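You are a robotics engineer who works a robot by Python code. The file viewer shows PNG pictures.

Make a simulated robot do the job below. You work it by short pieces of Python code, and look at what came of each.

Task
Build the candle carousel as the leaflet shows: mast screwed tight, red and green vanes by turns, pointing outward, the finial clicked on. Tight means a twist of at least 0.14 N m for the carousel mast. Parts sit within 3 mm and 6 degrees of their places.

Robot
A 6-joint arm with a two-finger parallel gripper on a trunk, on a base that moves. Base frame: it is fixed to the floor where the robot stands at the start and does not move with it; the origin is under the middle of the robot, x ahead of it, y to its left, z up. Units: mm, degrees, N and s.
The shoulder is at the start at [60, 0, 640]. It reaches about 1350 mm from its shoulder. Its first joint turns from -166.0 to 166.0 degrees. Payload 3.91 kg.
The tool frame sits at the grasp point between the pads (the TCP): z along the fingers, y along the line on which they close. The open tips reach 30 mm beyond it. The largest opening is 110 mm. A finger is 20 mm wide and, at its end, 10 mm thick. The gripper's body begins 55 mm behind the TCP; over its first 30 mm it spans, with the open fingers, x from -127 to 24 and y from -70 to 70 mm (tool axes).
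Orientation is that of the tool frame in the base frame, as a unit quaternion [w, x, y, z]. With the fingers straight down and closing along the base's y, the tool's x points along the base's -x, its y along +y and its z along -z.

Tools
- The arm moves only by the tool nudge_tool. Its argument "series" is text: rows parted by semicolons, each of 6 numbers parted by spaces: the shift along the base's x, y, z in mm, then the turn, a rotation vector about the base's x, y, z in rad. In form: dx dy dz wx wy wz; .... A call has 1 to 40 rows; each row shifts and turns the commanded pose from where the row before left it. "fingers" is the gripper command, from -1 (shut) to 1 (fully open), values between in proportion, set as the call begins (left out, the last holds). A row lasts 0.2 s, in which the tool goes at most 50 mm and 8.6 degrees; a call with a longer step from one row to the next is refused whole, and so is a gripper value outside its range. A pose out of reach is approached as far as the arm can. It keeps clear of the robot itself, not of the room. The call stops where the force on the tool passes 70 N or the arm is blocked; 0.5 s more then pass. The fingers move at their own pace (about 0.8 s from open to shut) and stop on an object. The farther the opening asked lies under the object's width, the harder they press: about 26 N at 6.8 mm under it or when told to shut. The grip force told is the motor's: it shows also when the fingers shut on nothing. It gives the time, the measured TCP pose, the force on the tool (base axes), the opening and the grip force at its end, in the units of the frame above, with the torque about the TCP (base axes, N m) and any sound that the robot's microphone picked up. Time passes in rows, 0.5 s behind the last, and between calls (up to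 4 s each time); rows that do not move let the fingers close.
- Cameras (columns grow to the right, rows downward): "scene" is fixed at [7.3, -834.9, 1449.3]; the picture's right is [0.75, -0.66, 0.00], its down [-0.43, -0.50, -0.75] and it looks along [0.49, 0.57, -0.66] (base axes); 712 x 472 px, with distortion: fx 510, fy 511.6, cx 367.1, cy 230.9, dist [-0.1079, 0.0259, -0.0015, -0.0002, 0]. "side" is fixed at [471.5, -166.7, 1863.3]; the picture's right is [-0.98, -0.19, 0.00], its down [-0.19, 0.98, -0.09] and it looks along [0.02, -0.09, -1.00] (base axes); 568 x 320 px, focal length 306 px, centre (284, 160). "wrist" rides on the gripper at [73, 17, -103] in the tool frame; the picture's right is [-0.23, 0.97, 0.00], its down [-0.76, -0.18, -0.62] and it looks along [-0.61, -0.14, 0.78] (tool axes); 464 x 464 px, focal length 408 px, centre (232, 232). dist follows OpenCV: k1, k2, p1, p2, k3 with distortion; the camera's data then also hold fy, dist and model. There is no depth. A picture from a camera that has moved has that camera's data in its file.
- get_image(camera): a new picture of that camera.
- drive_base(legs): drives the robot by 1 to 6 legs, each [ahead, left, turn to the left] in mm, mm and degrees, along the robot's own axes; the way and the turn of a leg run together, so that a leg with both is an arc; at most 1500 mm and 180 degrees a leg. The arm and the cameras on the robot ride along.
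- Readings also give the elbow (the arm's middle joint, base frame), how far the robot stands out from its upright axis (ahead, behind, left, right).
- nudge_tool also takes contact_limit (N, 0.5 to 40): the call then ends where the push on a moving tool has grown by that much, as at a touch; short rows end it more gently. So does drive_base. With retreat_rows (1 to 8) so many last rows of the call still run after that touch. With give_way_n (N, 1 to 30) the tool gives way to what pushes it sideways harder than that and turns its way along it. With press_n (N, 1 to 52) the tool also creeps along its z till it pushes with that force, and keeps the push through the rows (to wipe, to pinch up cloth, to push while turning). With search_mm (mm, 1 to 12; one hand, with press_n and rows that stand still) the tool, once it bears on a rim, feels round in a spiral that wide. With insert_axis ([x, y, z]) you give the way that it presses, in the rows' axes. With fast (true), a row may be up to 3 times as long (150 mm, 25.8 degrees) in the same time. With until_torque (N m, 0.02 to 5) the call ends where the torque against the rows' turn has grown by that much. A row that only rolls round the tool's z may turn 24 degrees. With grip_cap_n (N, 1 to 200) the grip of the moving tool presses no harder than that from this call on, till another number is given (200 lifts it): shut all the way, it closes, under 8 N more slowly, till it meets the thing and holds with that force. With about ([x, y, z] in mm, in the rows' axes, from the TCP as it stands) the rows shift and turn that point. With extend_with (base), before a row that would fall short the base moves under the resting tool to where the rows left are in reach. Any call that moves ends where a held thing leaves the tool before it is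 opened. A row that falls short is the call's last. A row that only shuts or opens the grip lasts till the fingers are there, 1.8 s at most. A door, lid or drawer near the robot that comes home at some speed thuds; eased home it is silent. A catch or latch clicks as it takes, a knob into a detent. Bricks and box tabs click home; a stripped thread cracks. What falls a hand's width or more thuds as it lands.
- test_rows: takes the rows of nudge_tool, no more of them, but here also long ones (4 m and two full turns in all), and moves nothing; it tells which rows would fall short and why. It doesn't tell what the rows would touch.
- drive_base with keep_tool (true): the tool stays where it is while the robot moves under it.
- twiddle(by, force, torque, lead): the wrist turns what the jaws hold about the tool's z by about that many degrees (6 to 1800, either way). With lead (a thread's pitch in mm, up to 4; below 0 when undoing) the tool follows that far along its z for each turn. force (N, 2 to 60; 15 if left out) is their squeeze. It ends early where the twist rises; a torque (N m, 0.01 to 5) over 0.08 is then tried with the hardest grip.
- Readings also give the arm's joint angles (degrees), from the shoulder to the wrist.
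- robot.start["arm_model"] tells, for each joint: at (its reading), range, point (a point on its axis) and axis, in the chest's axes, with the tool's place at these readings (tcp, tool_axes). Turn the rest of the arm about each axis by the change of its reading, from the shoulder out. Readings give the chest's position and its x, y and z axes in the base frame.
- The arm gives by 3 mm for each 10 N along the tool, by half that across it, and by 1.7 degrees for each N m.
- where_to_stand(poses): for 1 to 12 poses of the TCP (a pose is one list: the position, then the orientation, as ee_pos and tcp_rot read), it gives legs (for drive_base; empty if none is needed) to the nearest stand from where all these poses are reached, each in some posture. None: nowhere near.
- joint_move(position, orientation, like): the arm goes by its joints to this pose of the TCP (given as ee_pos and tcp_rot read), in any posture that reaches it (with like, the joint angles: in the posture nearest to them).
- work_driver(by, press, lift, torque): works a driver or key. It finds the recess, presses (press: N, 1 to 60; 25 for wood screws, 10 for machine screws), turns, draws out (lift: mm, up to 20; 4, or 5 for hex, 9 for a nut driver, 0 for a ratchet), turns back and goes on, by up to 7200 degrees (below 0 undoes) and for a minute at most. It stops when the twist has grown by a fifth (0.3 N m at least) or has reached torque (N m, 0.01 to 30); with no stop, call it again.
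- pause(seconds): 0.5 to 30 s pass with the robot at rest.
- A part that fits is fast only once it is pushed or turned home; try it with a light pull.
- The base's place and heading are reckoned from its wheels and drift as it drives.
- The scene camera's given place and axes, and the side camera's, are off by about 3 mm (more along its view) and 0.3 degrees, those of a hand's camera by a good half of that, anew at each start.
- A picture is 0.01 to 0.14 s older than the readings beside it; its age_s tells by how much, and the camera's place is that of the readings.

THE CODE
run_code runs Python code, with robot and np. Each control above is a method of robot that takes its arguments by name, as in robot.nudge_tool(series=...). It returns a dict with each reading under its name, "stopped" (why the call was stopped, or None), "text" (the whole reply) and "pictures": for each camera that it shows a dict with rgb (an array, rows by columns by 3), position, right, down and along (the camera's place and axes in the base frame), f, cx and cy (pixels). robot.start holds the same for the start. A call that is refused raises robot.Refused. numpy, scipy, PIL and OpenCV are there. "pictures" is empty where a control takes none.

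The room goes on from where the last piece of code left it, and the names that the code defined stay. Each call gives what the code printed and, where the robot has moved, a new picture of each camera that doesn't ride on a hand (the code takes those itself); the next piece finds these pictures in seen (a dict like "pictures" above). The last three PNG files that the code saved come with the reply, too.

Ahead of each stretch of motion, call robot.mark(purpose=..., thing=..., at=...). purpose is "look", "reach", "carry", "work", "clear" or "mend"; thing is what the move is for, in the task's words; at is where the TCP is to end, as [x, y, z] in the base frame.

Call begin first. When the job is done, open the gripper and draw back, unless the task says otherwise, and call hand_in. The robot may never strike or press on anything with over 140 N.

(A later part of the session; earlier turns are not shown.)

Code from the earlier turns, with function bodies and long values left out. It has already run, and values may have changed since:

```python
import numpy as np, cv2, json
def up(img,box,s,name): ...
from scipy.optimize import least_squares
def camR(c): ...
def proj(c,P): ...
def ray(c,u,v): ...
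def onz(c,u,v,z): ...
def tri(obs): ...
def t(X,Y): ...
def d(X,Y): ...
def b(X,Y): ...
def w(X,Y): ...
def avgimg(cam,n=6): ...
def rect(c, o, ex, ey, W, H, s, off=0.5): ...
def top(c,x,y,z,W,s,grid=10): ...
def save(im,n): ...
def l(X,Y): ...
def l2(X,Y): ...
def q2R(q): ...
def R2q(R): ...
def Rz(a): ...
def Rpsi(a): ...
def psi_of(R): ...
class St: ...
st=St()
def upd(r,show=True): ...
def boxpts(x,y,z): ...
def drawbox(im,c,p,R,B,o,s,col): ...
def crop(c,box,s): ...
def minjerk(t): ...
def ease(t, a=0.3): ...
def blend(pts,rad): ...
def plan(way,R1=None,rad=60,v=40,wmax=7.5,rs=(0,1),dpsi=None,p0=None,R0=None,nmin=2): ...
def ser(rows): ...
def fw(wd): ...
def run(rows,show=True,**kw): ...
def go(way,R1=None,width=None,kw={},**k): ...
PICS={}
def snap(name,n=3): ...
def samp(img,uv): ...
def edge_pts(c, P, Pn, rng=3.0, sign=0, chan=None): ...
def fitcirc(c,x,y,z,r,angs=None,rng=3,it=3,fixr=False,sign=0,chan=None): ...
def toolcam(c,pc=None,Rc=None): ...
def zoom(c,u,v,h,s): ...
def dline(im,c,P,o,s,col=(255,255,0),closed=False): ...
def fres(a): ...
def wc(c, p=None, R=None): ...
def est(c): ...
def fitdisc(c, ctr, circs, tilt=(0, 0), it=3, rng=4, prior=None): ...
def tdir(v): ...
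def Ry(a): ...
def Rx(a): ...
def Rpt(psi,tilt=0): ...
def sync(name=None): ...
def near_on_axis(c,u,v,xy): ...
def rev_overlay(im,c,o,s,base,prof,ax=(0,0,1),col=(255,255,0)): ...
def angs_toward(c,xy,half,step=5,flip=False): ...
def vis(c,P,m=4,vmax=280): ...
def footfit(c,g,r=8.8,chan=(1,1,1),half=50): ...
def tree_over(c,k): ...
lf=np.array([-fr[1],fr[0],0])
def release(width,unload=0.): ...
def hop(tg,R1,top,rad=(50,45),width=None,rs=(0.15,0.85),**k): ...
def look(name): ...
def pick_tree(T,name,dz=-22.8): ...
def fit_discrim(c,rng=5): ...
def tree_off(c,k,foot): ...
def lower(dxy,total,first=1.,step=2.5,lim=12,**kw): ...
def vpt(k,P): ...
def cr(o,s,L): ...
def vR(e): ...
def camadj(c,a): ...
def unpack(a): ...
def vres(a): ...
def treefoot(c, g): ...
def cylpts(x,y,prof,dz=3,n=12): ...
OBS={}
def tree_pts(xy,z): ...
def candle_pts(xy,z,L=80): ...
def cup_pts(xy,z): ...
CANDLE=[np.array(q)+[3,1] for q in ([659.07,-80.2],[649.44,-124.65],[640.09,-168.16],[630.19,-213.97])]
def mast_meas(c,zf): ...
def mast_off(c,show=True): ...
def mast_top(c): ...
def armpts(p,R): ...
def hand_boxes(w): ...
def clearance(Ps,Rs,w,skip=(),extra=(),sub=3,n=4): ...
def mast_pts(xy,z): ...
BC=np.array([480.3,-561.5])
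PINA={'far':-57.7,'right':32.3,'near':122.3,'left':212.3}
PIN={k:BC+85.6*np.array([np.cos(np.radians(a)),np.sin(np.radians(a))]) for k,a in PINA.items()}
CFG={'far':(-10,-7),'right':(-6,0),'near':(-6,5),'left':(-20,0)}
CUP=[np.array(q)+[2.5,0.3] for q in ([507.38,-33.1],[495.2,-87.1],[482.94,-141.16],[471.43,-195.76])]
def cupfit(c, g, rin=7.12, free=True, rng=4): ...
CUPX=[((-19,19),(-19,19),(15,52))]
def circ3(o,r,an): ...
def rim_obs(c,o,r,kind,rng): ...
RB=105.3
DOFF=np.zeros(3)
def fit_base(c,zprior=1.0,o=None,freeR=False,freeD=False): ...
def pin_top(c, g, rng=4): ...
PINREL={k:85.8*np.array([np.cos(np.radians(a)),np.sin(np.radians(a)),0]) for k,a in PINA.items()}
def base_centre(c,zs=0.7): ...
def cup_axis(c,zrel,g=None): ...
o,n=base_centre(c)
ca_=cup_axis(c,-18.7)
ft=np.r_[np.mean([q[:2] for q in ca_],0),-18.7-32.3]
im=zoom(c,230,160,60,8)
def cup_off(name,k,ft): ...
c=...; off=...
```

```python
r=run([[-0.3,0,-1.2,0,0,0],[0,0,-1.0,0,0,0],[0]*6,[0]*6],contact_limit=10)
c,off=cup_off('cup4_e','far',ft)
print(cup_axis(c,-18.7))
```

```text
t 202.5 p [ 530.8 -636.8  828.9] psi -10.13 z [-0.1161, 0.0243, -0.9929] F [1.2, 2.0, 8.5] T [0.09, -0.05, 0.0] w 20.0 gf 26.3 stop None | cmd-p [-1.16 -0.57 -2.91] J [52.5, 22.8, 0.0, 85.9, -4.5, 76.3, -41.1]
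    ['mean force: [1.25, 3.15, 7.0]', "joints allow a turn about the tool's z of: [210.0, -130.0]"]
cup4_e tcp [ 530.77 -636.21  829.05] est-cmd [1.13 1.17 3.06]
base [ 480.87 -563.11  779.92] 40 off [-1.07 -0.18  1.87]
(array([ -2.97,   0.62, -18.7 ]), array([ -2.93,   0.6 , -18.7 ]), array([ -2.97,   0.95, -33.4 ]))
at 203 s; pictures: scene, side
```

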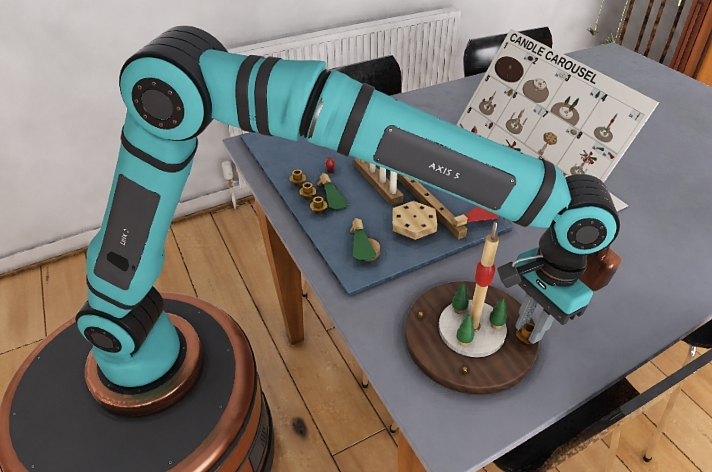

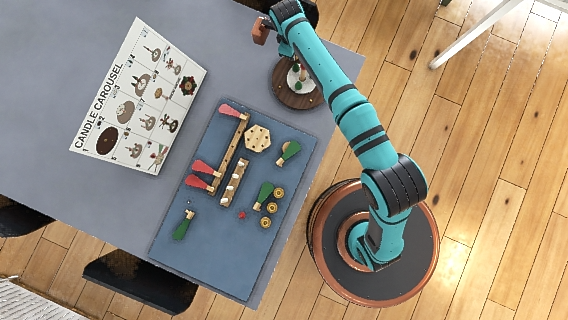

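```python
OBS['cupfar']=cup_pts(PIN['far'],778.5)
ZCT=801.6
def cup_top(c,xy,z=ZCT,rng=7):
    g=np.r_[xy[:2],z]
    a=fitcirc(c,*g,7.12,angs=angs_toward(c,g,110),rng=rng,sign=1,fixr=True)
    return a[0][:3],a[1]
def pick_cup(xy,R,name):
    c=look(name+'_pre'); g,res=cup_top(c,xy); print('cup',g,res)
    if res>0.2: return None
    des=np.r_[g[:2],796.6]-24*R[:,2]
    go([des-0.45*c['err']*[1,1,0.5]],v=15)
    c=look(name+'_at'); g,res=cup_top(c,g); off=g-(c['p']+24*c['R'][:,2]); lat=off@c['R'][:,1]; print('cup',g,res,'off',off,'lat',lat)
    if res>0.2 or abs(lat)>2.2: return None
    d_=0.6*lat*c['R'][:,1] if abs(lat)>0.7 else np.zeros(3)
    run([np.r_[d_,0,0,0]],fingers=-1)
    c=look(name+'_g'); zrel=ZCT-(c['p'][2]+wc(PICS[name+'_at'])['p'][2])/2
    ca_=cup_axis(c,zrel); ft=np.r_[np.mean([q[:2] for q in ca_[:2]],0),zrel-32.3]; print(ca_,ft)
    return ft
robot.mark(purpose='clear',thing='candle cup',at=[532,-645,900])
release(29,2.5)
CUP[2]=np.array([484.2,-143.4]); CUP[1]=CUP[2]+55.2*lf[:2]; CUP[0]=CUP[2]+110.4*lf[:2]
R=Rpt(*CFG['left']); p=st.cp.copy(); tg=np.r_[CUP[2],796.6]-24*R[:,2]
rows,Ps,Rs=plan([[p[0]+3,p[1]-8,905],[622,-645,915],[622,-440,915],[tg[0],tg[1],905],tg+[0,0,24]],R,rad=[35,55,100,45],rs=(0.45,0.95))
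cl=clearance(Ps,Rs,33,skip=['cupfar']); print(len(rows),cl)
if cl[0][1][0]>7:
    robot.mark(purpose='reach',thing='candle cup',at=tg.round().tolist())
    run(rows,fingers=fw(33))
    ft=pick_cup(CUP[2],R,'cup3')
    save(crop(PICS['cup3_at'],(0,0,464,330),2),'a.png')
```

```text
20 [('treeC', (13.2, 6, 0)), ('mast', (15.3, 'arm', 0)), ('candle2', (45.4, 1, 20)), ('candle3', (49.8, 1, 20))]
t 208.4 p [ 484.1 -140.8  844.1] psi -19.81 z [0.0023, 0.0016, -1.0] F [-0.5, -0.5, 0.3] T [-0.04, 0.0, -0.04] w 32.8 gf 0.1 stop None | cmd-p [ 0.1 -2.6  0.5] J [18.5, -11.7, 0.0, 125.6, 0.1, 65.9, 1.4]
    ["joints allow a turn about the tool's z of: [170.0, -170.0]"]
cup3_pre tcp [ 483.34 -141.16  843.7 ] est-cmd [-0.86  2.24 -0.9 ]
cup [ 483.81 -143.12  801.6 ] 0.02
t 209.7 p [ 482.5 -142.8  820.9] psi -19.81 z [0.0023, 0.0016, -1.0] F [0.0, 0.3, 0.1] T [0.0, 0.0, -0.02] w 32.8 gf 0.1 stop None | cmd-p [ 1.69 -1.33 -0.1 ] J [18.7, -10.8, 0.0, 127.3, 0.1, 63.2, 1.2]
    ["joints allow a turn about the tool's z of: [170.0, -170.0]"]
cup3_at tcp [ 483.26 -143.15  821.53] est-cmd [-0.94  0.98  0.73]
cup [ 483.38 -143.14  801.6 ] 0.04 off [ 0.08 -0.02  4.07] lat 0.018519933770952353
t 210.3 p [ 482.2 -142.7  820.7] psi -19.81 z [0.0, 0.0, -1.0] F [0.2, 0.0, -0.2] T [-0.02, 0.02, -0.05] w 19.8 gf 26.3 stop None | cmd-p [ 1.99 -1.43  0.1 ] J [18.7, -10.8, 0.0, 127.4, 0.1, 63.3, 1.2]
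    ['mean force: [0.29, -0.01, 0.3]', "joints allow a turn about the tool's z of: [170.0, -170.0]"]
cup3_g tcp [ 482.93 -143.07  821.34] est-cmd [-1.26  1.06  0.54]
(array([  0.63,  -0.1 , -19.84]), array([  0.69,  -0.21, -19.84]), array([  0.62,   0.23, -34.54])) [  0.66  -0.15 -52.14]
at 210 s; pictures: scene, side, a.png
```

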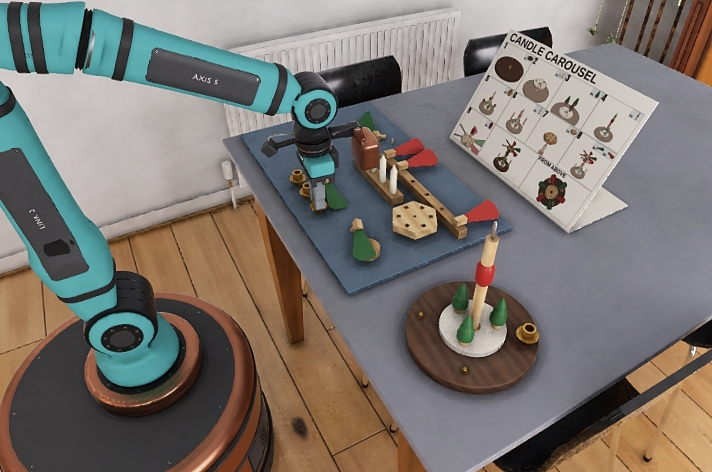

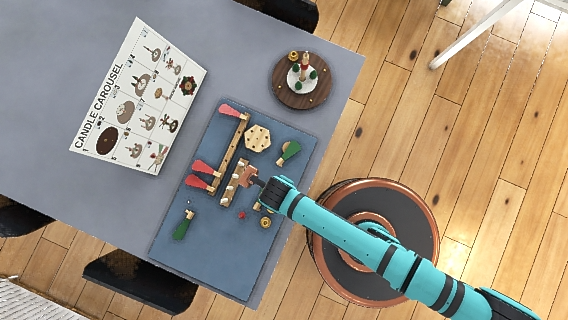

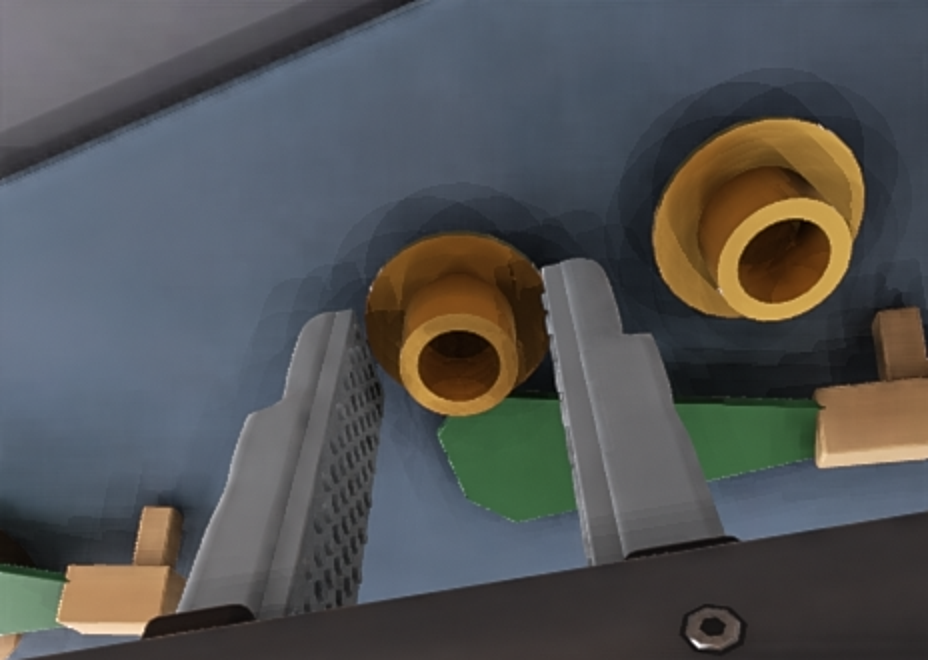

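```python
ZB=778.3
def base_centre(c,zs=0.7):
    o=np.r_[BC,790.3]; rng=7
    for it in range(3):
        od=rim_obs(c,o,54.05,'disc',rng)
        # near side: top edge against the side wall
        an=np.arange(0,360,1.5); P=circ3(o,54.05,an); U=(P-o)/54.05
        dd=((c['position'][:2]-P[:,:2])*U[:,:2]).sum(1); ins=samp(c['rgb'],proj(c,P-3*U)); wall=samp(c['rgb'],proj(c,P-[0,0,6]))
        ok=vis(c,P,6,290)&(dd>12)&(ins.min(1)>110)&(np.ptp(ins,axis=1)<28)&(np.ptp(wall,axis=1)<25)&(ins[:,0]>=ins[:,2]+2)
        if ok.sum()>5:
            Pb=P-[0,0,12]
            e,g=edge_pts(c,P[ok],P[ok]+.3*U[ok],min(rng,4),-1); a2=an[ok]
            tg_=proj(c,circ3(o,54,a2+.5))-proj(c,circ3(o,54,a2-.5)); n=np.stack([tg_[:,1],-tg_[:,0]],1); n/=np.linalg.norm(n,axis=1,keepdims=True); k=g>7
            od=(np.r_[od[0],a2[k]],np.vstack([od[1],e[k]]),np.vstack([od[2],n[k]]))
        s=least_squares(lambda a:np.r_[((proj(c,circ3(a,54.05,od[0]))-od[1])*od[2]).sum(1)*0.35,(a[2]-790.3)/zs*0.3],o,loss='soft_l1',f_scale=0.3); o=s.x; rng=3
    st.od=od
    return o-[0,0,12],(len(od[0]),round(np.median(abs(s.fun))/0.35,2))
def show_base(c,o,k,ft=None,name='a.png'):
    im=crop(c,(0,0,464,330),2.5); z=np.array([0,0])
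    dline(im,c,circ3(o+[0,0,12],54.05,np.arange(0,361,3)),z,2.5); dline(im,c,circ3(o+[0,0,1],105.8,np.arange(0,361,3)),z,2.5)
    for e in st.od[1]: cv2.circle(im,tuple((e*2.5).astype(int).tolist()),1,(255,0,0),-1)
    for kk in PINREL: rev_overlay(im,c,z,2.5,o+PINREL[kk],[(0,4),(11,3)])
    save(im,name)
robot.mark(purpose='carry',thing='candle cup',at=(np.r_[PIN['left'],ZB]-ft).round().tolist())
tg=np.r_[PIN['left']+[0.3,-1],ZB+19]-ft; p=st.cp.copy(); f_=-R[:,0]
w1=tg-85*f_
rows,Ps,Rs=plan([[p[0],p[1],905],[335,-440,905],[w1[0],w1[1],905],[tg[0]-4,tg[1]-3,895],tg],R,rad=[55,100,45,30],v=36)
cl=clearance(Ps,Rs,21,extra=CUPX); print(len(rows),cl)
if cl[0][1][0]>7:
    run(rows)
    c,off=cup_off('cup3_o','left',ft); show_base(c,base_centre(c)[0],'left')
```

```text
21 [('mast', (10.5, 1, 16)), ('treeB', (13.5, 10, 21)), ('candle2', (30.9, 1, 0)), ('candle3', (36.5, 1, 0))]
t 215.1 p [ 409.7 -607.5  850.5] psi -19.81 z [0.0003, 0.002, -1.0] F [-0.1, 0.2, -0.4] T [0.01, -0.01, -0.04] w 19.8 gf 25.8 stop None | cmd-p [-2.11 -0.59 -1.06] J [60.3, 12.1, 0.0, 98.6, 0.1, 69.1, -40.4]
    ["joints allow a turn about the tool's z of: [210.0, -130.0]"]
cup3_o tcp [ 409.67 -608.25  850.94] est-cmd [ 2.08 -0.17  1.5 ]
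base [ 479.96 -562.27  777.77] (56, np.float64(0.16)) off [ -2.89   0.3  -21.04]
at 215 s; pictures: scene, side, a.png
```

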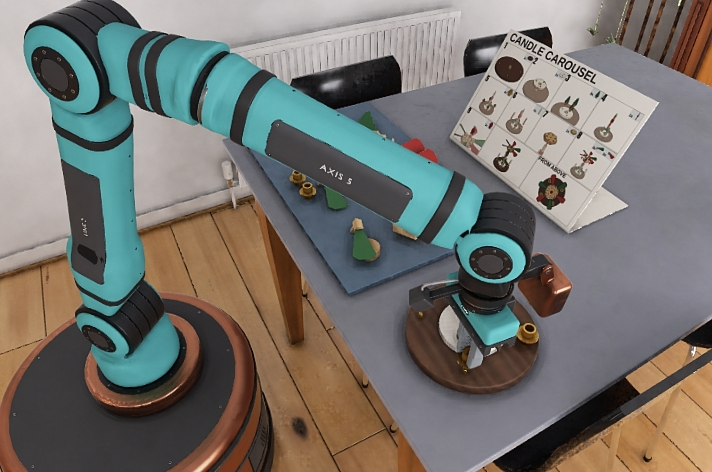

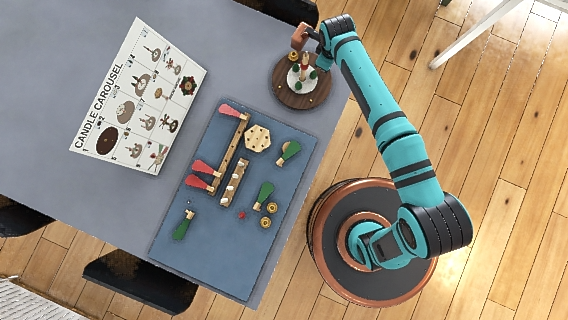

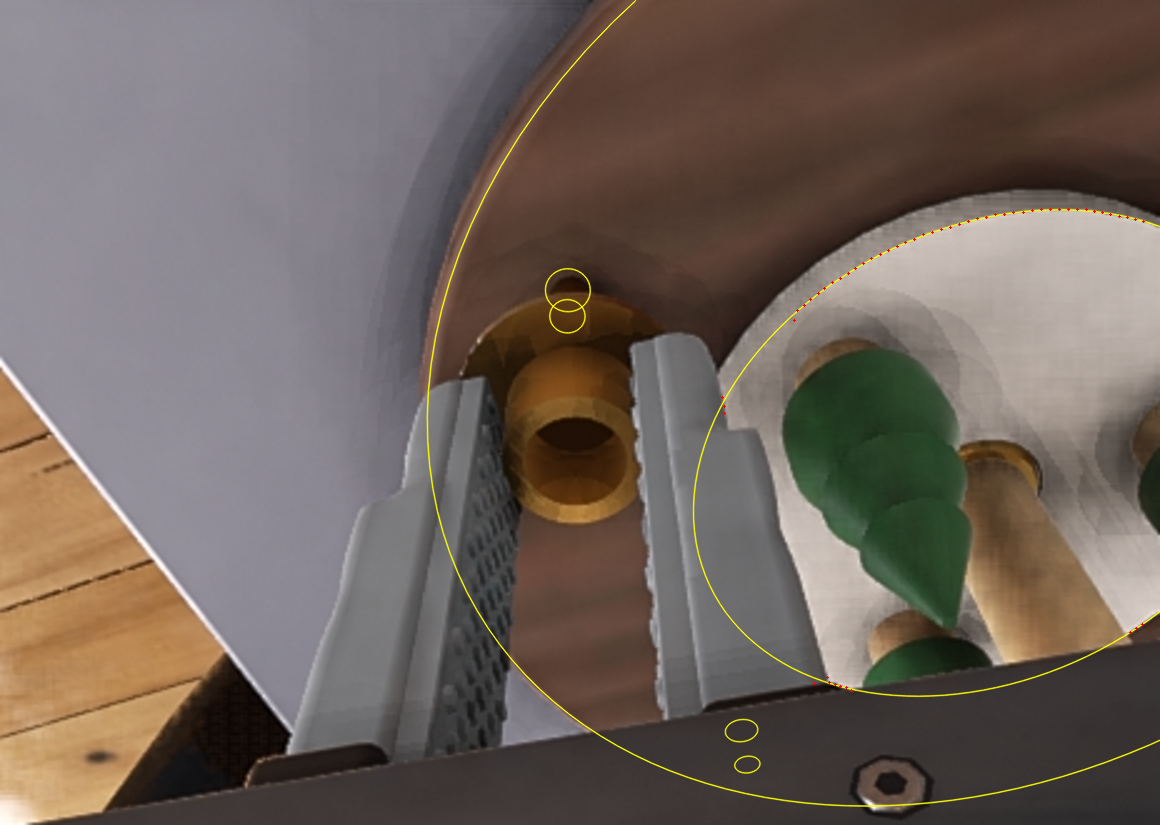

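```python
o,_=base_centre(c); od=o+[0,0,12]
for th in (10,11,12):
    an=np.arange(165,215,2.); P=circ3(od-[0,0,th],54.05,an); e,g=edge_pts(c,P,circ3(od-[0,0,th],54.4,an),3,-1)
    Q=np.array([onz(c,*q,od[2]-th) for q in e]); print(th,np.median(np.linalg.norm(Q[:,:2]-od[:2],axis=1)))
im=zoom(c,228,118,20,20); im=np.clip((im/255.)**0.6*330,0,255).astype(np.uint8)
for th,col in ((10,(255,255,0)),(12,(0,255,255))): rev_overlay(im,c,np.array([208,98]),20,od-[0,0,th]+PINREL['left'],[(0,4)],col=col)
save(im,'a.png')
cc=wc(PICS['tree1_f']); o2,_=base_centre(cc); print(o2)
im=zoom(cc,97,103,25,16)
for th,col in ((10,(255,255,0)),(12,(0,255,255))): rev_overlay(im,cc,np.array([72,78]),16,o2+[0,0,12-th]+PINREL['left'],[(0,4),(th,3)],col=col)
save(im,'b.png')
```

```text
10 54.07121667819551
11 53.63834757039155
12 53.214180670378035
[ 479.21 -561.94  777.71]
at 215 s; pictures: a.png, b.png
```

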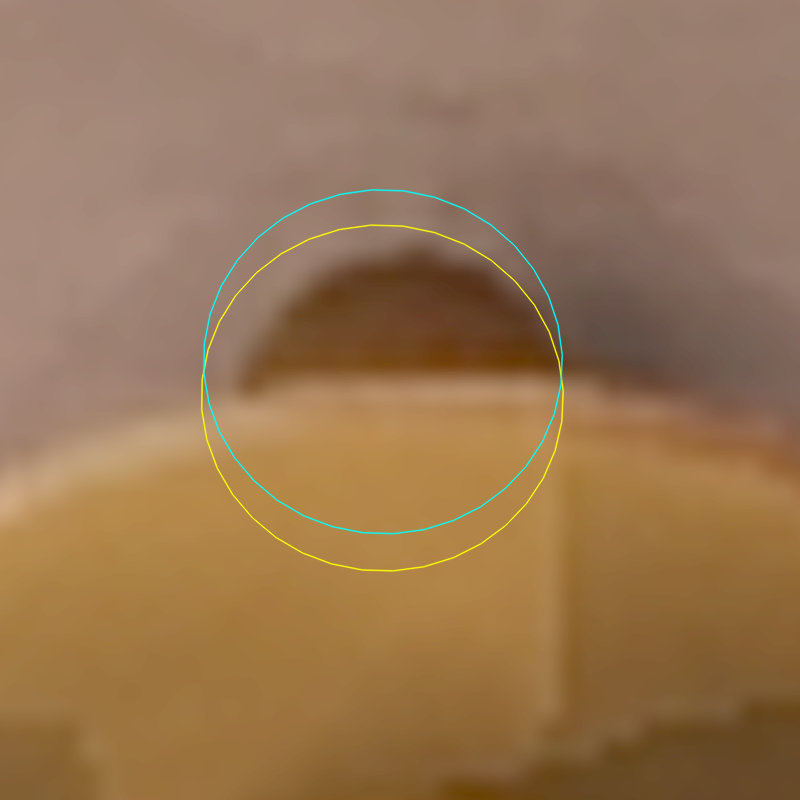

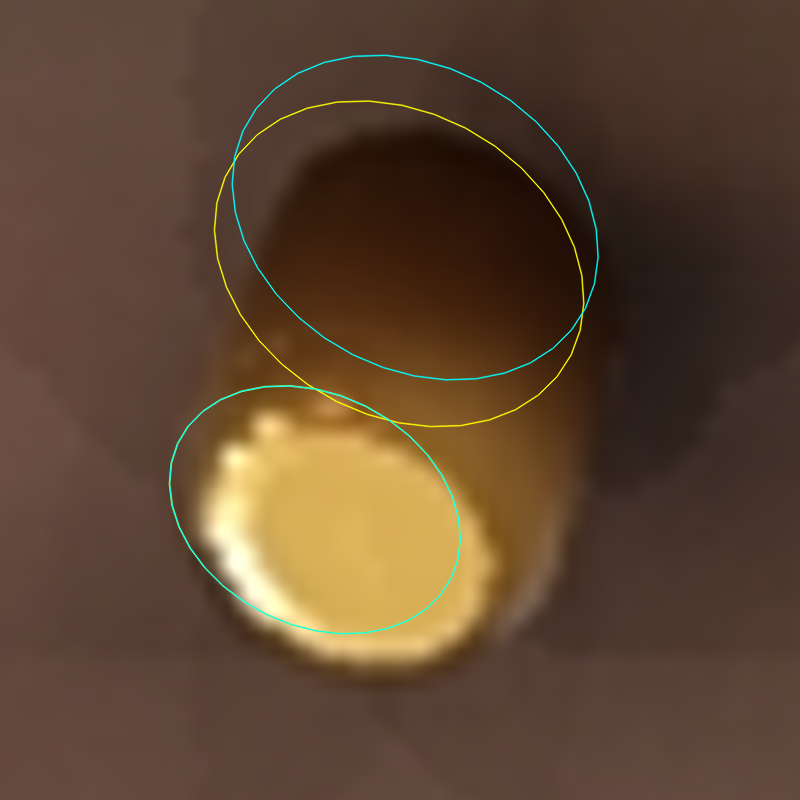

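```python
BOFF=np.array([0.8,0.3,2.0]); ZB=780.3
def cup_off(name,k,ft):
    c=look(name); o,n=base_centre(c); o=o+BOFF; off=o+PINREL[k]-c['p']-ft; print('base',o,n,'off',off); return c,off
def seat_cup(name,k,ft,off,err):
    if np.hypot(*off[:2])>0.9:
        d_=off[:2]+0.3*err[:2]; dz=off[2]+12.0
        run([np.r_[d_,dz*0.5,0,0,0],[0,0,dz*0.5,0,0,0]],show=False)
        c,off=cup_off(name+'_n',k,ft)
    if np.hypot(*off[:2])<1.6:
        r=lower(off[:2]*0.7,-off[2]+3.5,first=0.3,step=2,lim=10)
        c,off=cup_off(name+'_d',k,ft); save(crop(c,(0,0,464,330),2),'a.png')
    return off
off=seat_cup('cup3','left',ft,np.array([-2.1,0.6,-19.0]),c['err'])
```

```text
cup3_n tcp [ 405.79 -607.71  843.8 ] est-cmd [-0.33 -0.17  1.36]
base [ 480.11 -562.28  780.28] (50, np.float64(0.12)) off [  1.15  -0.26 -11.38]
t 219.2 p [ 406.8 -607.7  830.8] psi -19.81 z [0.0003, 0.002, -1.0] F [-0.3, 0.3, 2.4] T [0.0, 0.06, 0.01] w 19.8 gf 26.4 stop stopped in row 9: the force on the tool changed by as much as was asked; the commanded pose now lies on the row's line, as far along as the tool got | cmd-p [ 0.12 -0.02 -3.25] J [60.4, 12.5, 0.0, 100.3, 0.1, 67.0, -40.5]
    ["joints allow a turn about the tool's z of: [210.0, -130.0]", "stopped in row 9: the force on the tool changed by as much as was asked; the commanded pose now lies on the row's line, as far along as the tool got"]
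cup3_d tcp [ 406.77 -607.55  830.56] est-cmd [-0.15  0.17 -0.24]
base [ 479.51 -562.14  780.26] (43, np.float64(0.11)) off [-0.44 -0.28  1.84]
at 219 s; pictures: scene, side, a.png
```

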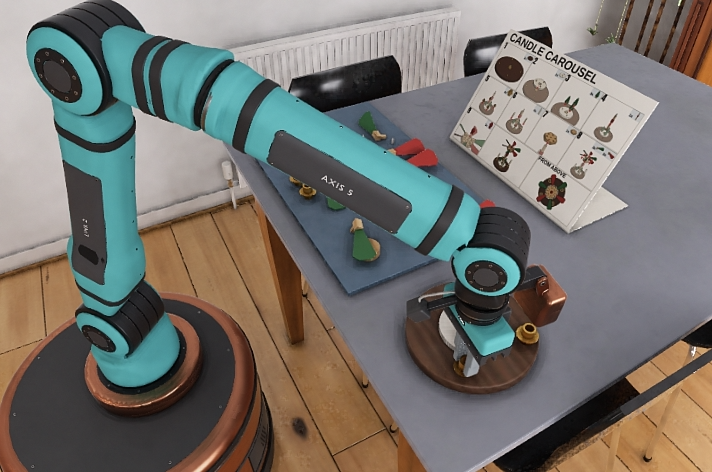

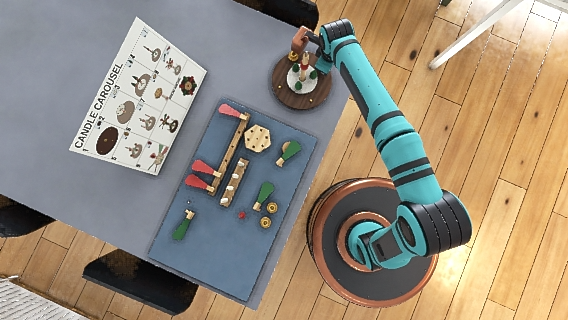

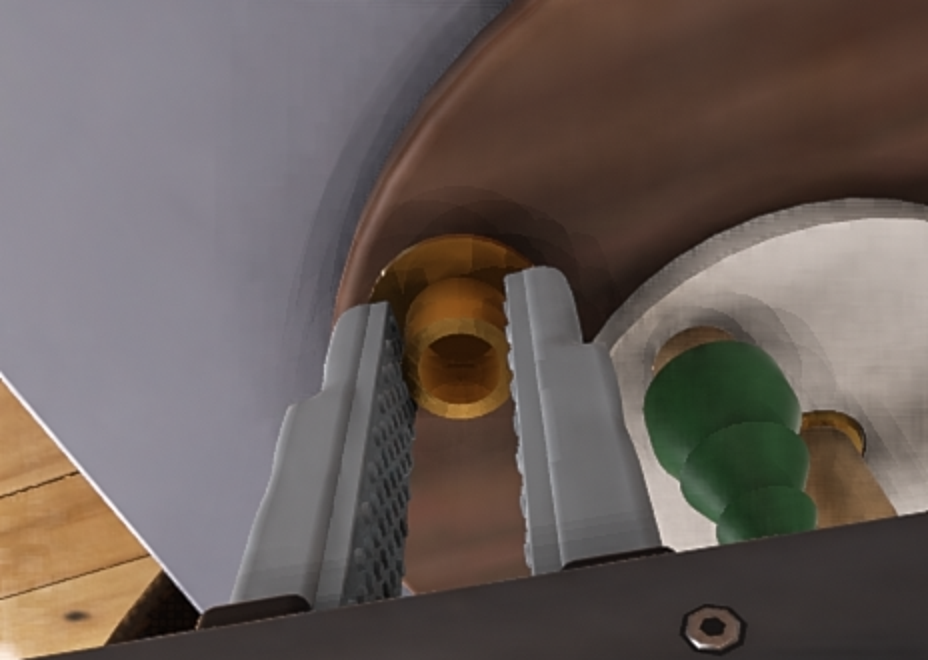

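```python
OBS['cupleft']=cup_pts(PIN['left'],776)
def pick_cup(xy,R,name):
    c=look(name+'_pre'); g,res=cup_top(c,xy); print('cup',g,res)
    if res>0.2: return None
    des=np.r_[g[:2],796.6]-24*R[:,2]
    go([des-0.35*c['err']*[1,1,0.5]],v=15)
    c=look(name+'_at'); g,res=cup_top(c,g); off=g-(c['p']+24*c['R'][:,2]); lat=off@c['R'][:,1]; print('cup',g,res,'off',off,'lat',lat)
    if res>0.2 or abs(lat)>2.2: return None
    d_=0.6*lat*c['R'][:,1] if abs(lat)>0.7 else np.zeros(3)
    run([np.r_[d_,0,0,0]],fingers=-1)
    c=look(name+'_g'); zrel=ZCT-(c['p'][2]+wc(PICS[name+'_at'])['p'][2])/2
    ca_=cup_axis(c,zrel); ft=np.r_[np.mean([q[:2] for q in ca_[:2]],0),zrel-30.5]; print(ca_,ft)
    return ft if 19<st.r['width']<21.5 else None
def seat_cup(name,k,ft,off,err):
    if np.hypot(*off[:2])>0.9 or np.hypot(*err[:2])>1.2:
        d_=off[:2]+0.65*err[:2]; dz=off[2]+12.5
        run([np.r_[d_,dz*0.5,0,0,0],[0,0,dz*0.5,0,0,0]],show=False)
        c,off=cup_off(name+'_n',k,ft); err=c['err']
    if np.hypot(*off[:2])<1.6:
        r=lower(off[:2]*0.8+0.2*err[:2],-off[2]+2.5,first=0.3,step=2,lim=10)
        c,off=cup_off(name+'_d',k,ft); save(crop(c,(0,0,464,330),2),'a.png')
    return off
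robot.mark(purpose='clear',thing='candle cup',at=[403,-610,890])
release(30,0.5)
f_=-st.cR[:,0]; R=Rpt(*CFG['right']); p=st.cp.copy(); tg=np.r_[CUP[1],796.6]-24*R[:,2]; w1=p-95*f_
rows,Ps,Rs=plan([[p[0]-3,p[1]-3,890],[w1[0],w1[1],900],[330,-440,900],[tg[0],tg[1],900],tg+[0,0,24]],R,rad=[25,45,100,45],rs=(0.45,0.95))
cl=clearance(Ps,Rs,33,skip=['cupleft']); print(len(rows),cl); ft=None
if cl[0][1][0]>6.5:
    robot.mark(purpose='reach',thing='candle cup',at=tg.round().tolist())
    run(rows,fingers=fw(33))
    ft=pick_cup(CUP[1],R,'cup2')
if ft is not None:
    tg=np.r_[PIN['right']+[0.3,-0.7],ZB+17]-ft; p=st.cp.copy()
    rows,Ps,Rs=plan([[p[0],p[1],915],[tg[0]+10,tg[1]+25,915],tg],R,rad=[55,55],v=38)
    cl=clearance(Ps,Rs,21,extra=CUPX); print(len(rows),cl)
    if cl[0][1][0]>7:
        robot.mark(purpose='carry',thing='candle cup',at=(tg-[0,0,17]).round().tolist())
        run(rows)
        c,off=cup_off('cup2_o','right',ft); show_base(c,base_centre(c)[0]+BOFF,'right')
```

```text
20 [('treeB', (8.1, 6, 0)), ('mast', (16.6, 0, 0)), ('treeC', (34.0, 1, 0)), ('candle1', (46.3, 1, 20))]
t 225.3 p [495.2 -90.3 845.6] psi -6.19 z [0.004, -0.0002, -1.0] F [0.3, -0.1, 0.4] T [0.01, 0.04, -0.01] w 32.9 gf 0.0 stop None | cmd-p [ 1.14  0.75 -1.  ] J [11.7, -12.1, 0.0, 125.7, 0.0, 66.1, -5.5]
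    ["joints allow a turn about the tool's z of: [170.0, -160.0]"]
cup2_pre tcp [494.86 -90.05 846.08] est-cmd [-1.48 -0.5   1.48]
cup [496.62 -89.28 801.6 ] 0.02
t 226.5 p [498.7 -87.3 820.7] psi -6.19 z [0.004, -0.0002, -1.0] F [-0.1, 0.1, 0.3] T [0.02, -0.04, -0.04] w 32.9 gf 0.0 stop None | cmd-p [-1.57 -1.8  -0.36] J [11.4, -10.9, 0.0, 127.4, 0.0, 63.2, -5.2]
    ["joints allow a turn about the tool's z of: [170.0, -160.0]"]
cup2_at tcp [497.81 -87.69 820.57] est-cmd [0.68 1.41 0.23]
cup [496.13 -88.57 801.6 ] 0.03 off [-1.76 -0.87  5.03] lat -1.0533985012213365
t 227.1 p [498.3 -87.5 820.9] psi -6.19 z [0.004, -0.0002, -1.0] F [0.6, 0.8, 0.0] T [0.04, -0.04, -0.01] w 19.6 gf 25.7 stop None | cmd-p [-1.23 -2.23 -0.56] J [11.4, -10.9, 0.0, 127.5, 0.0, 63.2, -5.2]
    ["joints allow a turn about the tool's z of: [170.0, -160.0]"]
cup2_g tcp [497.44 -87.83 820.75] est-cmd [0.37 1.9  0.41]
(array([ -1.66,   0.28, -19.06]), array([ -1.62,   0.34, -19.06]), array([ -1.62,   1.02, -33.76])) [ -1.64   0.31 -49.56]
17 [('mast', (29.5, 3, 17)), ('candle1', (31.3, 1, 0)), ('treeA', (33.9, 10, 17)), ('candle0', (35.7, 1, 0))]
t 231.3 p [ 553.6 -518.6  847.6] psi -6.19 z [0.004, -0.0002, -1.0] F [-0.6, -0.3, -0.2] T [0.02, -0.02, 0.01] w 19.6 gf 26.1 stop None | cmd-p [ 0.99  1.83 -0.74] J [46.5, 13.5, 0.0, 97.2, 0.1, 69.1, -40.3]
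    ["joints allow a turn about the tool's z of: [210.0, -130.0]"]
cup2_o tcp [ 553.73 -517.83  847.51] est-cmd [-0.86 -1.06  0.65]
base [ 482.58 -560.71  780.26] (48, np.float64(0.1)) off [  3.01   2.65 -17.7 ]
at 231 s; pictures: scene, side, a.png
```

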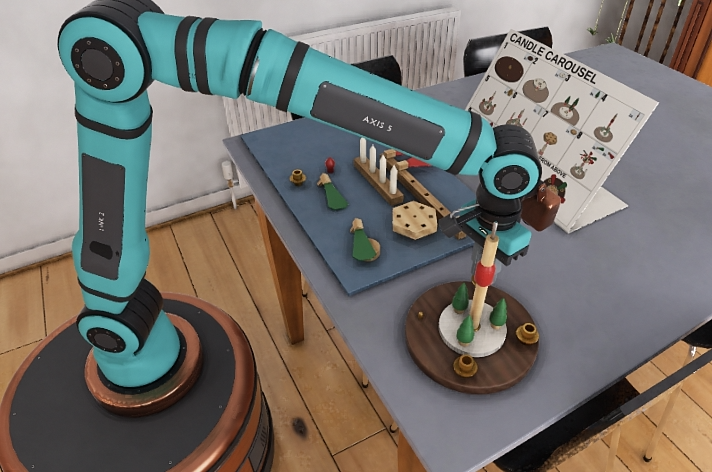

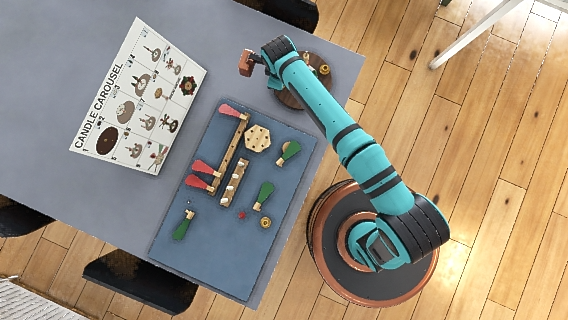

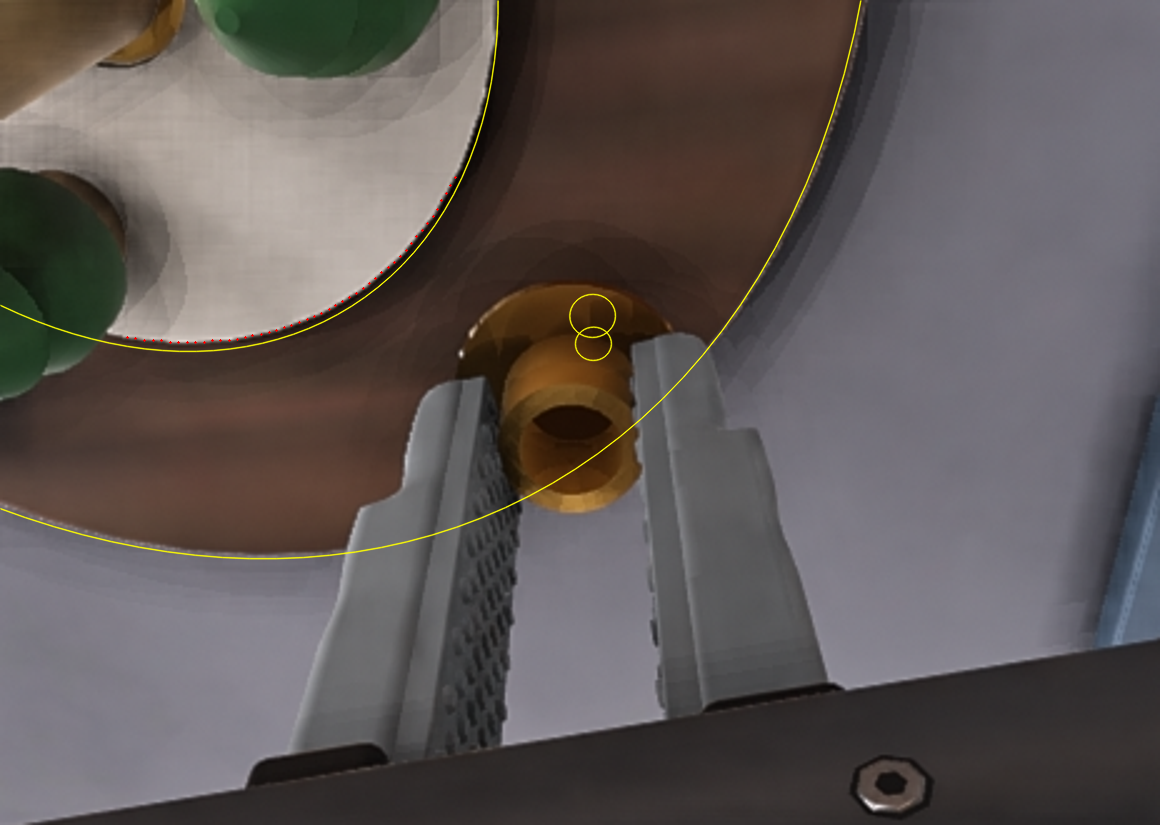

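```python
BOFF=np.array([0.6,0.3,2.0])
off=seat_cup('cup2','right',ft,np.array([2.8,2.6,-17.7]),c['err'])
```

```text
cup2_n tcp [ 556.77 -514.8   842.53] est-cmd [-0.06  0.05  0.87]
base [ 481.93 -560.27  780.23] (45, np.float64(0.12)) off [ -0.67   0.07 -12.74]
t 234.8 p [ 555.9 -514.2  831.1] psi -6.19 z [-0.0042, -0.0038, -1.0] F [-2.7, -2.4, 1.8] T [-0.14, 0.09, 0.01] w 19.6 gf 26.1 stop stopped in row 9: the force on the tool changed by as much as was asked; the commanded pose now lies on the row's line, as far along as the tool got | cmd-p [ 0.38 -0.59 -4.68] J [46.0, 13.9, 0.0, 98.5, -0.4, 67.4, -39.6]
    ["joints allow a turn about the tool's z of: [210.0, -130.0]", "stopped in row 9: the force on the tool changed by as much as was asked; the commanded pose now lies on the row's line, as far along as the tool got"]
cup2_d tcp [ 555.94 -514.82  831.23] est-cmd [-0.34 -0.03  0.13]
base [ 482.24 -560.87  780.28] (44, np.float64(0.12)) off [ 0.46 -0.52 -1.39]
at 235 s; pictures: scene, side, a.png
```

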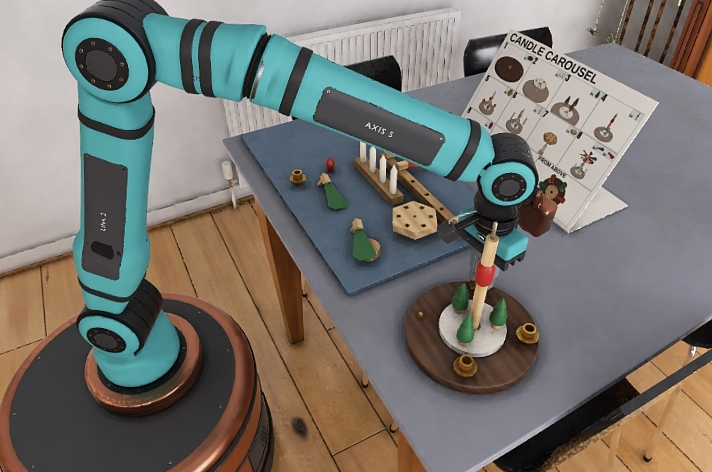

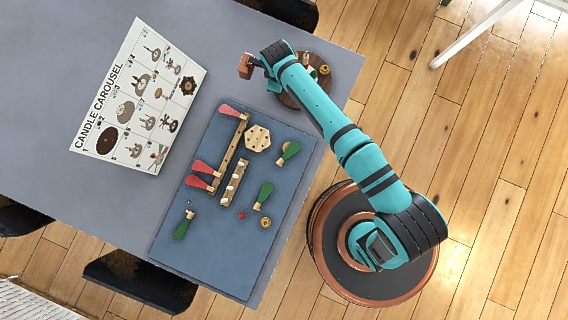

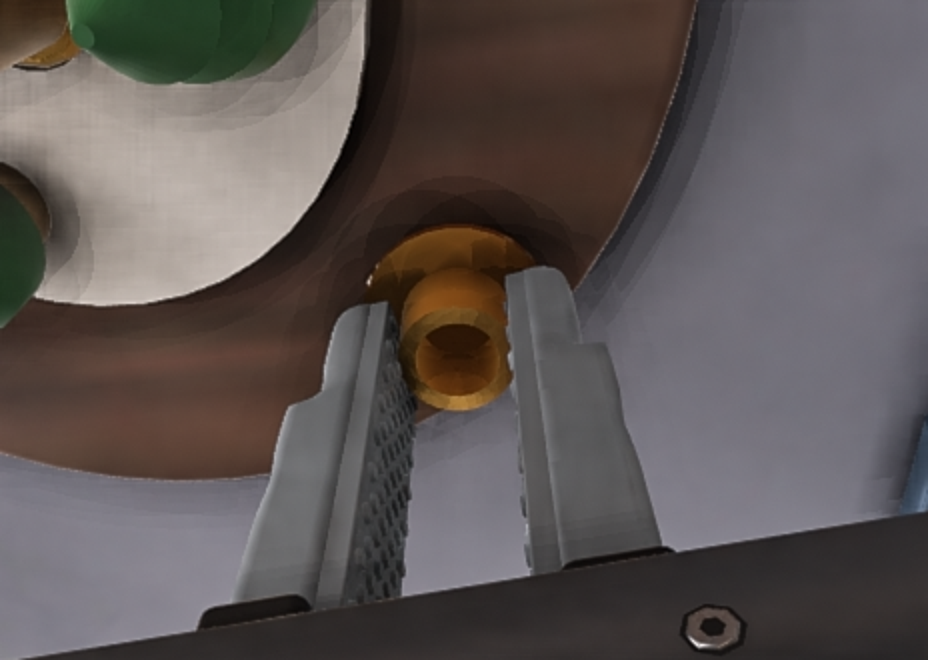

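```python
OBS['cupright']=cup_pts(PIN['right']+[1.5,1],776)
robot.mark(purpose='clear',thing='candle cup',at=[560,-505,890])
run([[-0.4,-0.3,0,0,0,0]],fingers=fw(33),show=False)
R=Rpt(*CFG['near']); p=st.cp.copy(); tg=np.r_[CUP[0],796.6]-24*R[:,2]
rows,Ps,Rs=plan([[p[0]+4,p[1]+6,910],[tg[0],tg[1],910],tg+[0,0,24]],R,rad=[50,45],rs=(0.3,0.95))
cl=clearance(Ps,Rs,33,skip=['cupright']); print(len(rows),cl); ft=None
if cl[0][1][0]>6.5:
    robot.mark(purpose='reach',thing='candle cup',at=tg.round().tolist())
    run(rows)
    ft=pick_cup(CUP[0],R,'cup1')
if ft is not None:
    tg=np.r_[PIN['near']+[0.5,-0.3],ZB+17]-ft; p=st.cp.copy()
    rows,Ps,Rs=plan([[p[0],p[1],905],[tg[0]-3,tg[1]+25,905],tg],R,rad=[55,50],v=38)
    cl=clearance(Ps,Rs,21,extra=CUPX); print(len(rows),cl)
    if cl[0][1][0]>7:
        robot.mark(purpose='carry',thing='candle cup',at=(tg-[0,0,17]).round().tolist())
        run(rows)
        c,off=cup_off('cup1_o','near',ft); show_base(c,base_centre(c)[0],'near')
```

```text
17 [('mast', (27.2, 3, 0)), ('treeC', (37.2, 0, 0)), ('treeA', (44.0, 5, 0)), ('candle0', (58.1, 1, 17))]
t 239.7 p [507.  -35.2 846.7] psi -6.09 z [0.0853, -0.0125, -0.9963] F [0.6, 0.2, 0.9] T [-0.03, 0.01, 0.03] w 33.0 gf 0.0 stop None | cmd-p [-0.61 -0.28 -2.19] J [4.3, -13.3, 0.0, 126.8, -0.3, 61.5, 1.9]
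    ["joints allow a turn about the tool's z of: [170.0, -170.0]"]
cup1_pre tcp [506.87 -35.17 847.04] est-cmd [0.48 0.32 2.53]
cup [508.36 -34.77 801.6 ] 0.05
t 240.9 p [508.2 -34.2 822.2] psi -6.09 z [0.0853, -0.0125, -0.9963] F [0.4, -0.2, -0.2] T [0.03, 0.01, 0.02] w 33.0 gf 0.0 stop None | cmd-p [-2.09 -0.47 -2.13] J [4.2, -12.3, 0.0, 128.7, -0.3, 58.6, 2.1]
    ["joints allow a turn about the tool's z of: [170.0, -170.0]"]
cup1_at tcp [508.26 -33.93 821.58] est-cmd [2.15 0.74 1.51]
cup [508.19 -33.6  801.6 ] 0.04 off [-2.08  0.6   3.93] lat 0.36675450954874583
t 241.5 p [505.9 -34.2 821. ] psi -6.09 z [0.0853, -0.0125, -0.9963] F [0.5, 0.8, -0.6] T [-0.02, -0.03, 0.03] w 20.0 gf 25.9 stop None | cmd-p [ 0.21 -0.47 -0.93] J [4.2, -12.3, 0.0, 128.7, -0.3, 58.6, 2.1]
    ['mean force: [-0.23, -0.06, 0.19]', "joints allow a turn about the tool's z of: [170.0, -170.0]"]
cup1_g tcp [506.67 -34.34 820.43] est-cmd [0.56 0.33 0.37]
(array([  0.44,   0.14, -19.41]), array([  0.39,   0.05, -19.41]), array([  0.51,   0.03, -34.11])) [  0.42   0.09 -49.91]
17 [('mast', (21.3, 0, 17)), ('treeA', (22.2, 10, 17)), ('candle0', (42.2, 1, 0)), ('treeB', (49.6, 5, 17))]
t 245.5 p [ 436.9 -486.1  847.3] psi -6.09 z [0.0853, -0.0125, -0.9963] F [-0.2, 0.6, -0.1] T [0.01, 0.01, 0.0] w 20.0 gf 25.8 stop None | cmd-p [-2.26 -3.44 -0.09] J [53.5, 3.3, 0.0, 110.1, 4.0, 63.1, -49.1]
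    ["joints allow a turn about the tool's z of: [220.0, -120.0]"]
cup1_o tcp [ 436.79 -487.01  847.55] est-cmd [2.15 2.53 0.34]
base [ 479.99 -559.85  780.68] (85, np.float64(0.17)) off [ -3.06  -0.41 -16.96]
at 246 s; pictures: scene, side, a.png
```

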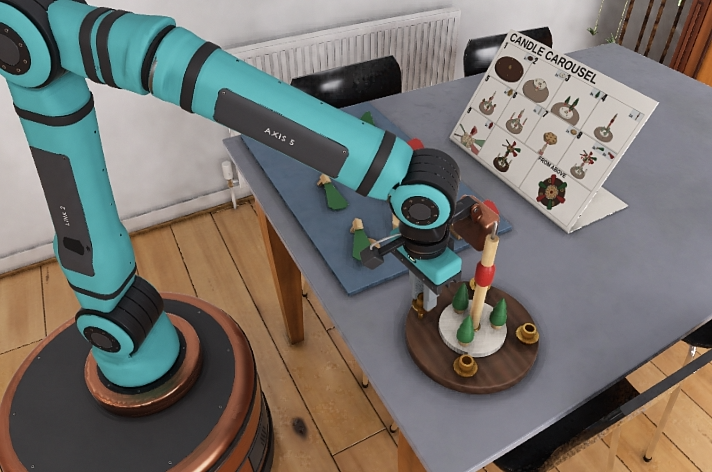

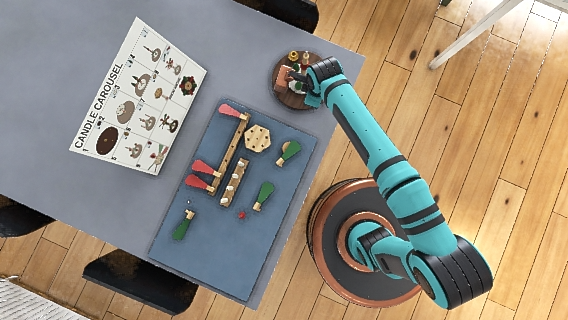

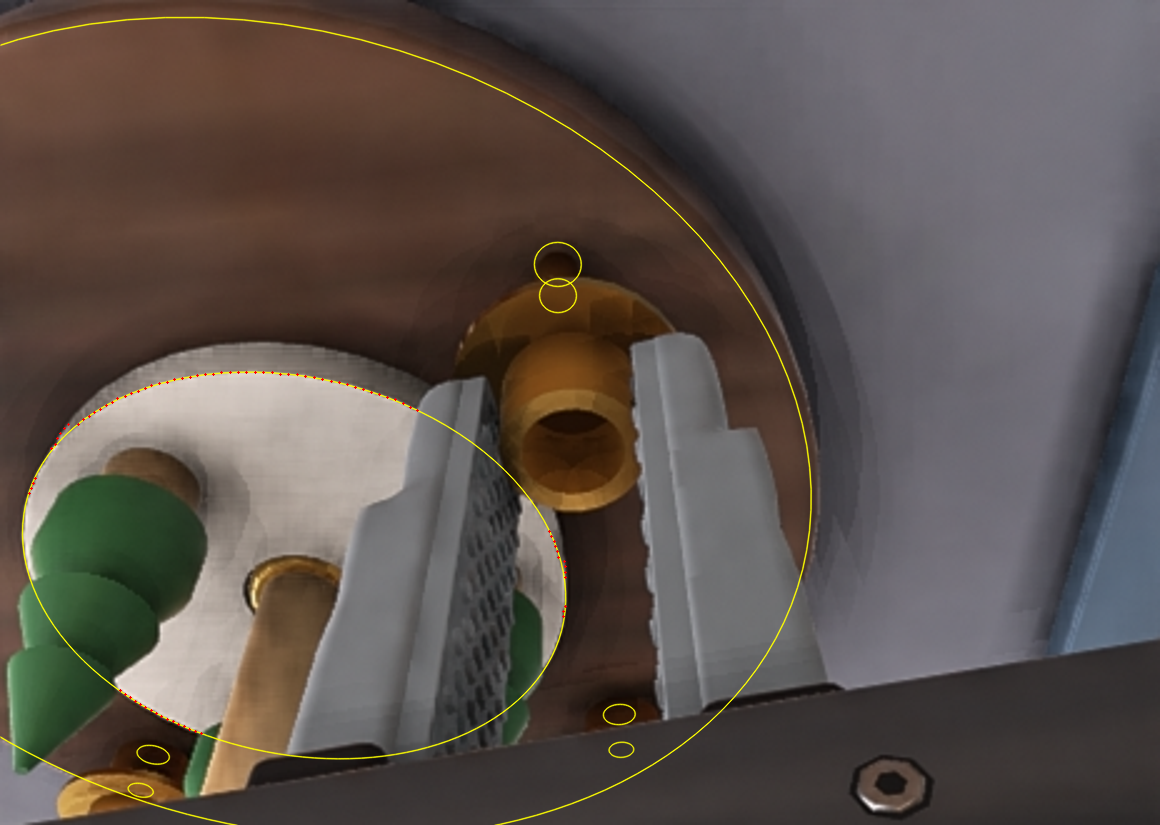

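```python
off=seat_cup('cup1','near',ft,off,c['err']*0.7)
```

```text
cup1_n tcp [ 434.53 -487.95  842.95] est-cmd [1.98 0.85 0.21]
base [ 479.85 -559.66  780.62] (84, np.float64(0.19)) off [ -0.95   0.72 -12.42]
t 248.4 p [ 432.4 -488.3  832.6] psi -6.08 z [0.0835, -0.0104, -0.9965] F [0.3, 1.5, 8.1] T [0.1, 0.0, 0.03] w 20.0 gf 25.7 stop None | cmd-p [-0.21  0.25 -4.78] J [53.9, 3.7, 0.0, 111.5, 4.2, 61.4, -49.7]
    ["joints allow a turn about the tool's z of: [220.0, -120.0]"]
cup1_d tcp [ 431.92 -488.23  831.98] est-cmd [-0.28 -0.18  4.16]
base [ 479.11 -560.21  781.19] (72, np.float64(0.17)) off [ 0.93  0.45 -0.88]
at 248 s; pictures: scene, side, a.png
```

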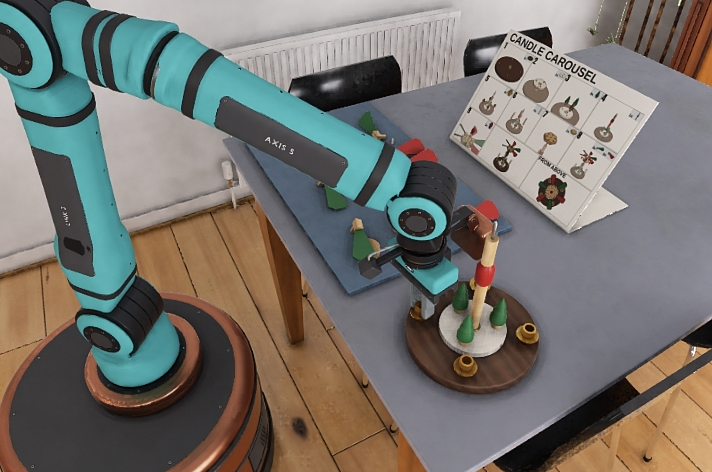

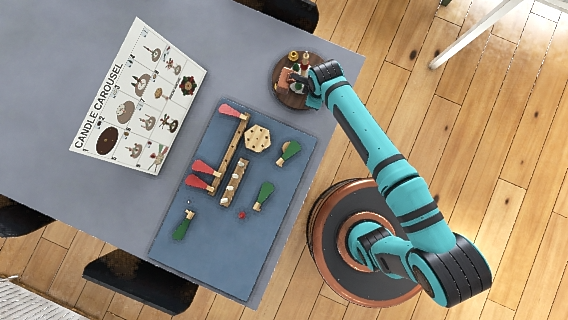

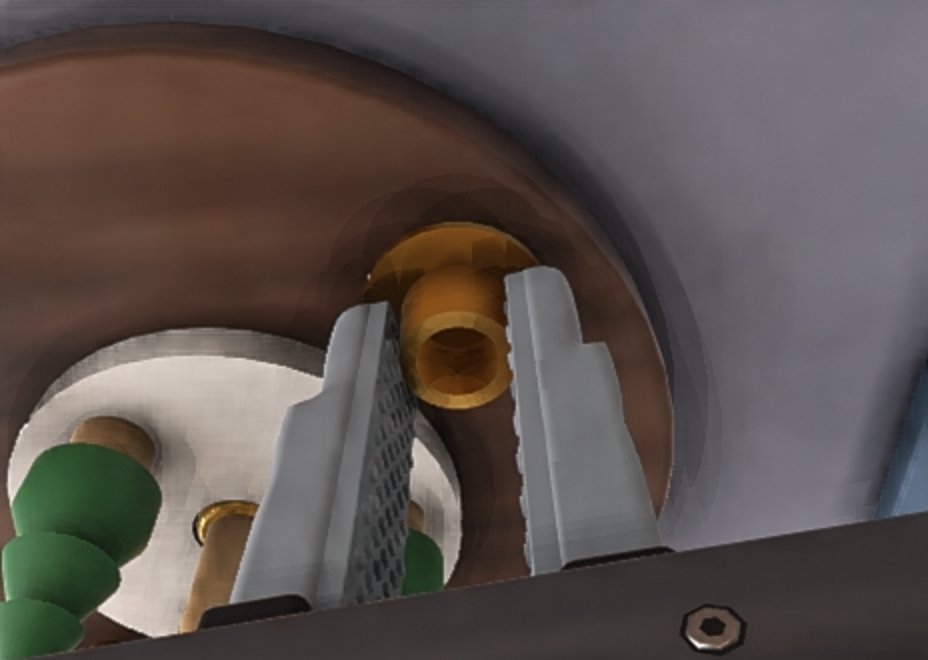

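```python
OBS['cupnear']=cup_pts(PIN['near']+[-1.5,0.5],776)
robot.mark(purpose='clear',thing='candle cup',at=[432,-482,890])
run([[0,0,3.5,0,0,0]],fingers=fw(30),show=False)
R=Rpt(*CFG['far']); p=st.cp.copy(); tg=np.r_[CANDLE[3],832]-18*R[:,2]
rows,Ps,Rs=plan([[p[0]-1,p[1]+6,915],[tg[0]-6,tg[1],925],tg+[0,0,42]],R,rad=[45,35],rs=(0.35,0.95))
cl=clearance(Ps,Rs,30,skip=['cupnear']); print(len(rows),cl)
robot.mark(purpose='reach',thing='candle',at=tg.round().tolist())
if cl[0][1][0]>6.5:
    run(rows)
    c=look('cand4_pre'); save(crop(c,(0,0,464,330),3),'a.png')
```

```text
13 [('candle3', (13.2, 5, 13)), ('candle2', (19.1, 4, 13)), ('mast', (24.2, 0, 1)), ('treeA', (34.3, 5, 0))]
t 252.8 p [ 634.3 -209.8  893.5] psi -10.00 z [-0.1185, 0.0204, -0.9927] F [0.4, 0.0, 0.0] T [0.02, -0.02, -0.02] w 29.9 gf 0.0 stop None | cmd-p [ 1.05 -3.55 -1.63] J [19.7, 5.1, 0.0, 103.1, -1.2, 78.4, -9.4]
    ["joints allow a turn about the tool's z of: [180.0, -160.0]"]
cand4_pre tcp [ 634.43 -209.93  893.28] est-cmd [-0.92  3.42  1.42]
at 253 s; pictures: scene, side, a.png
```

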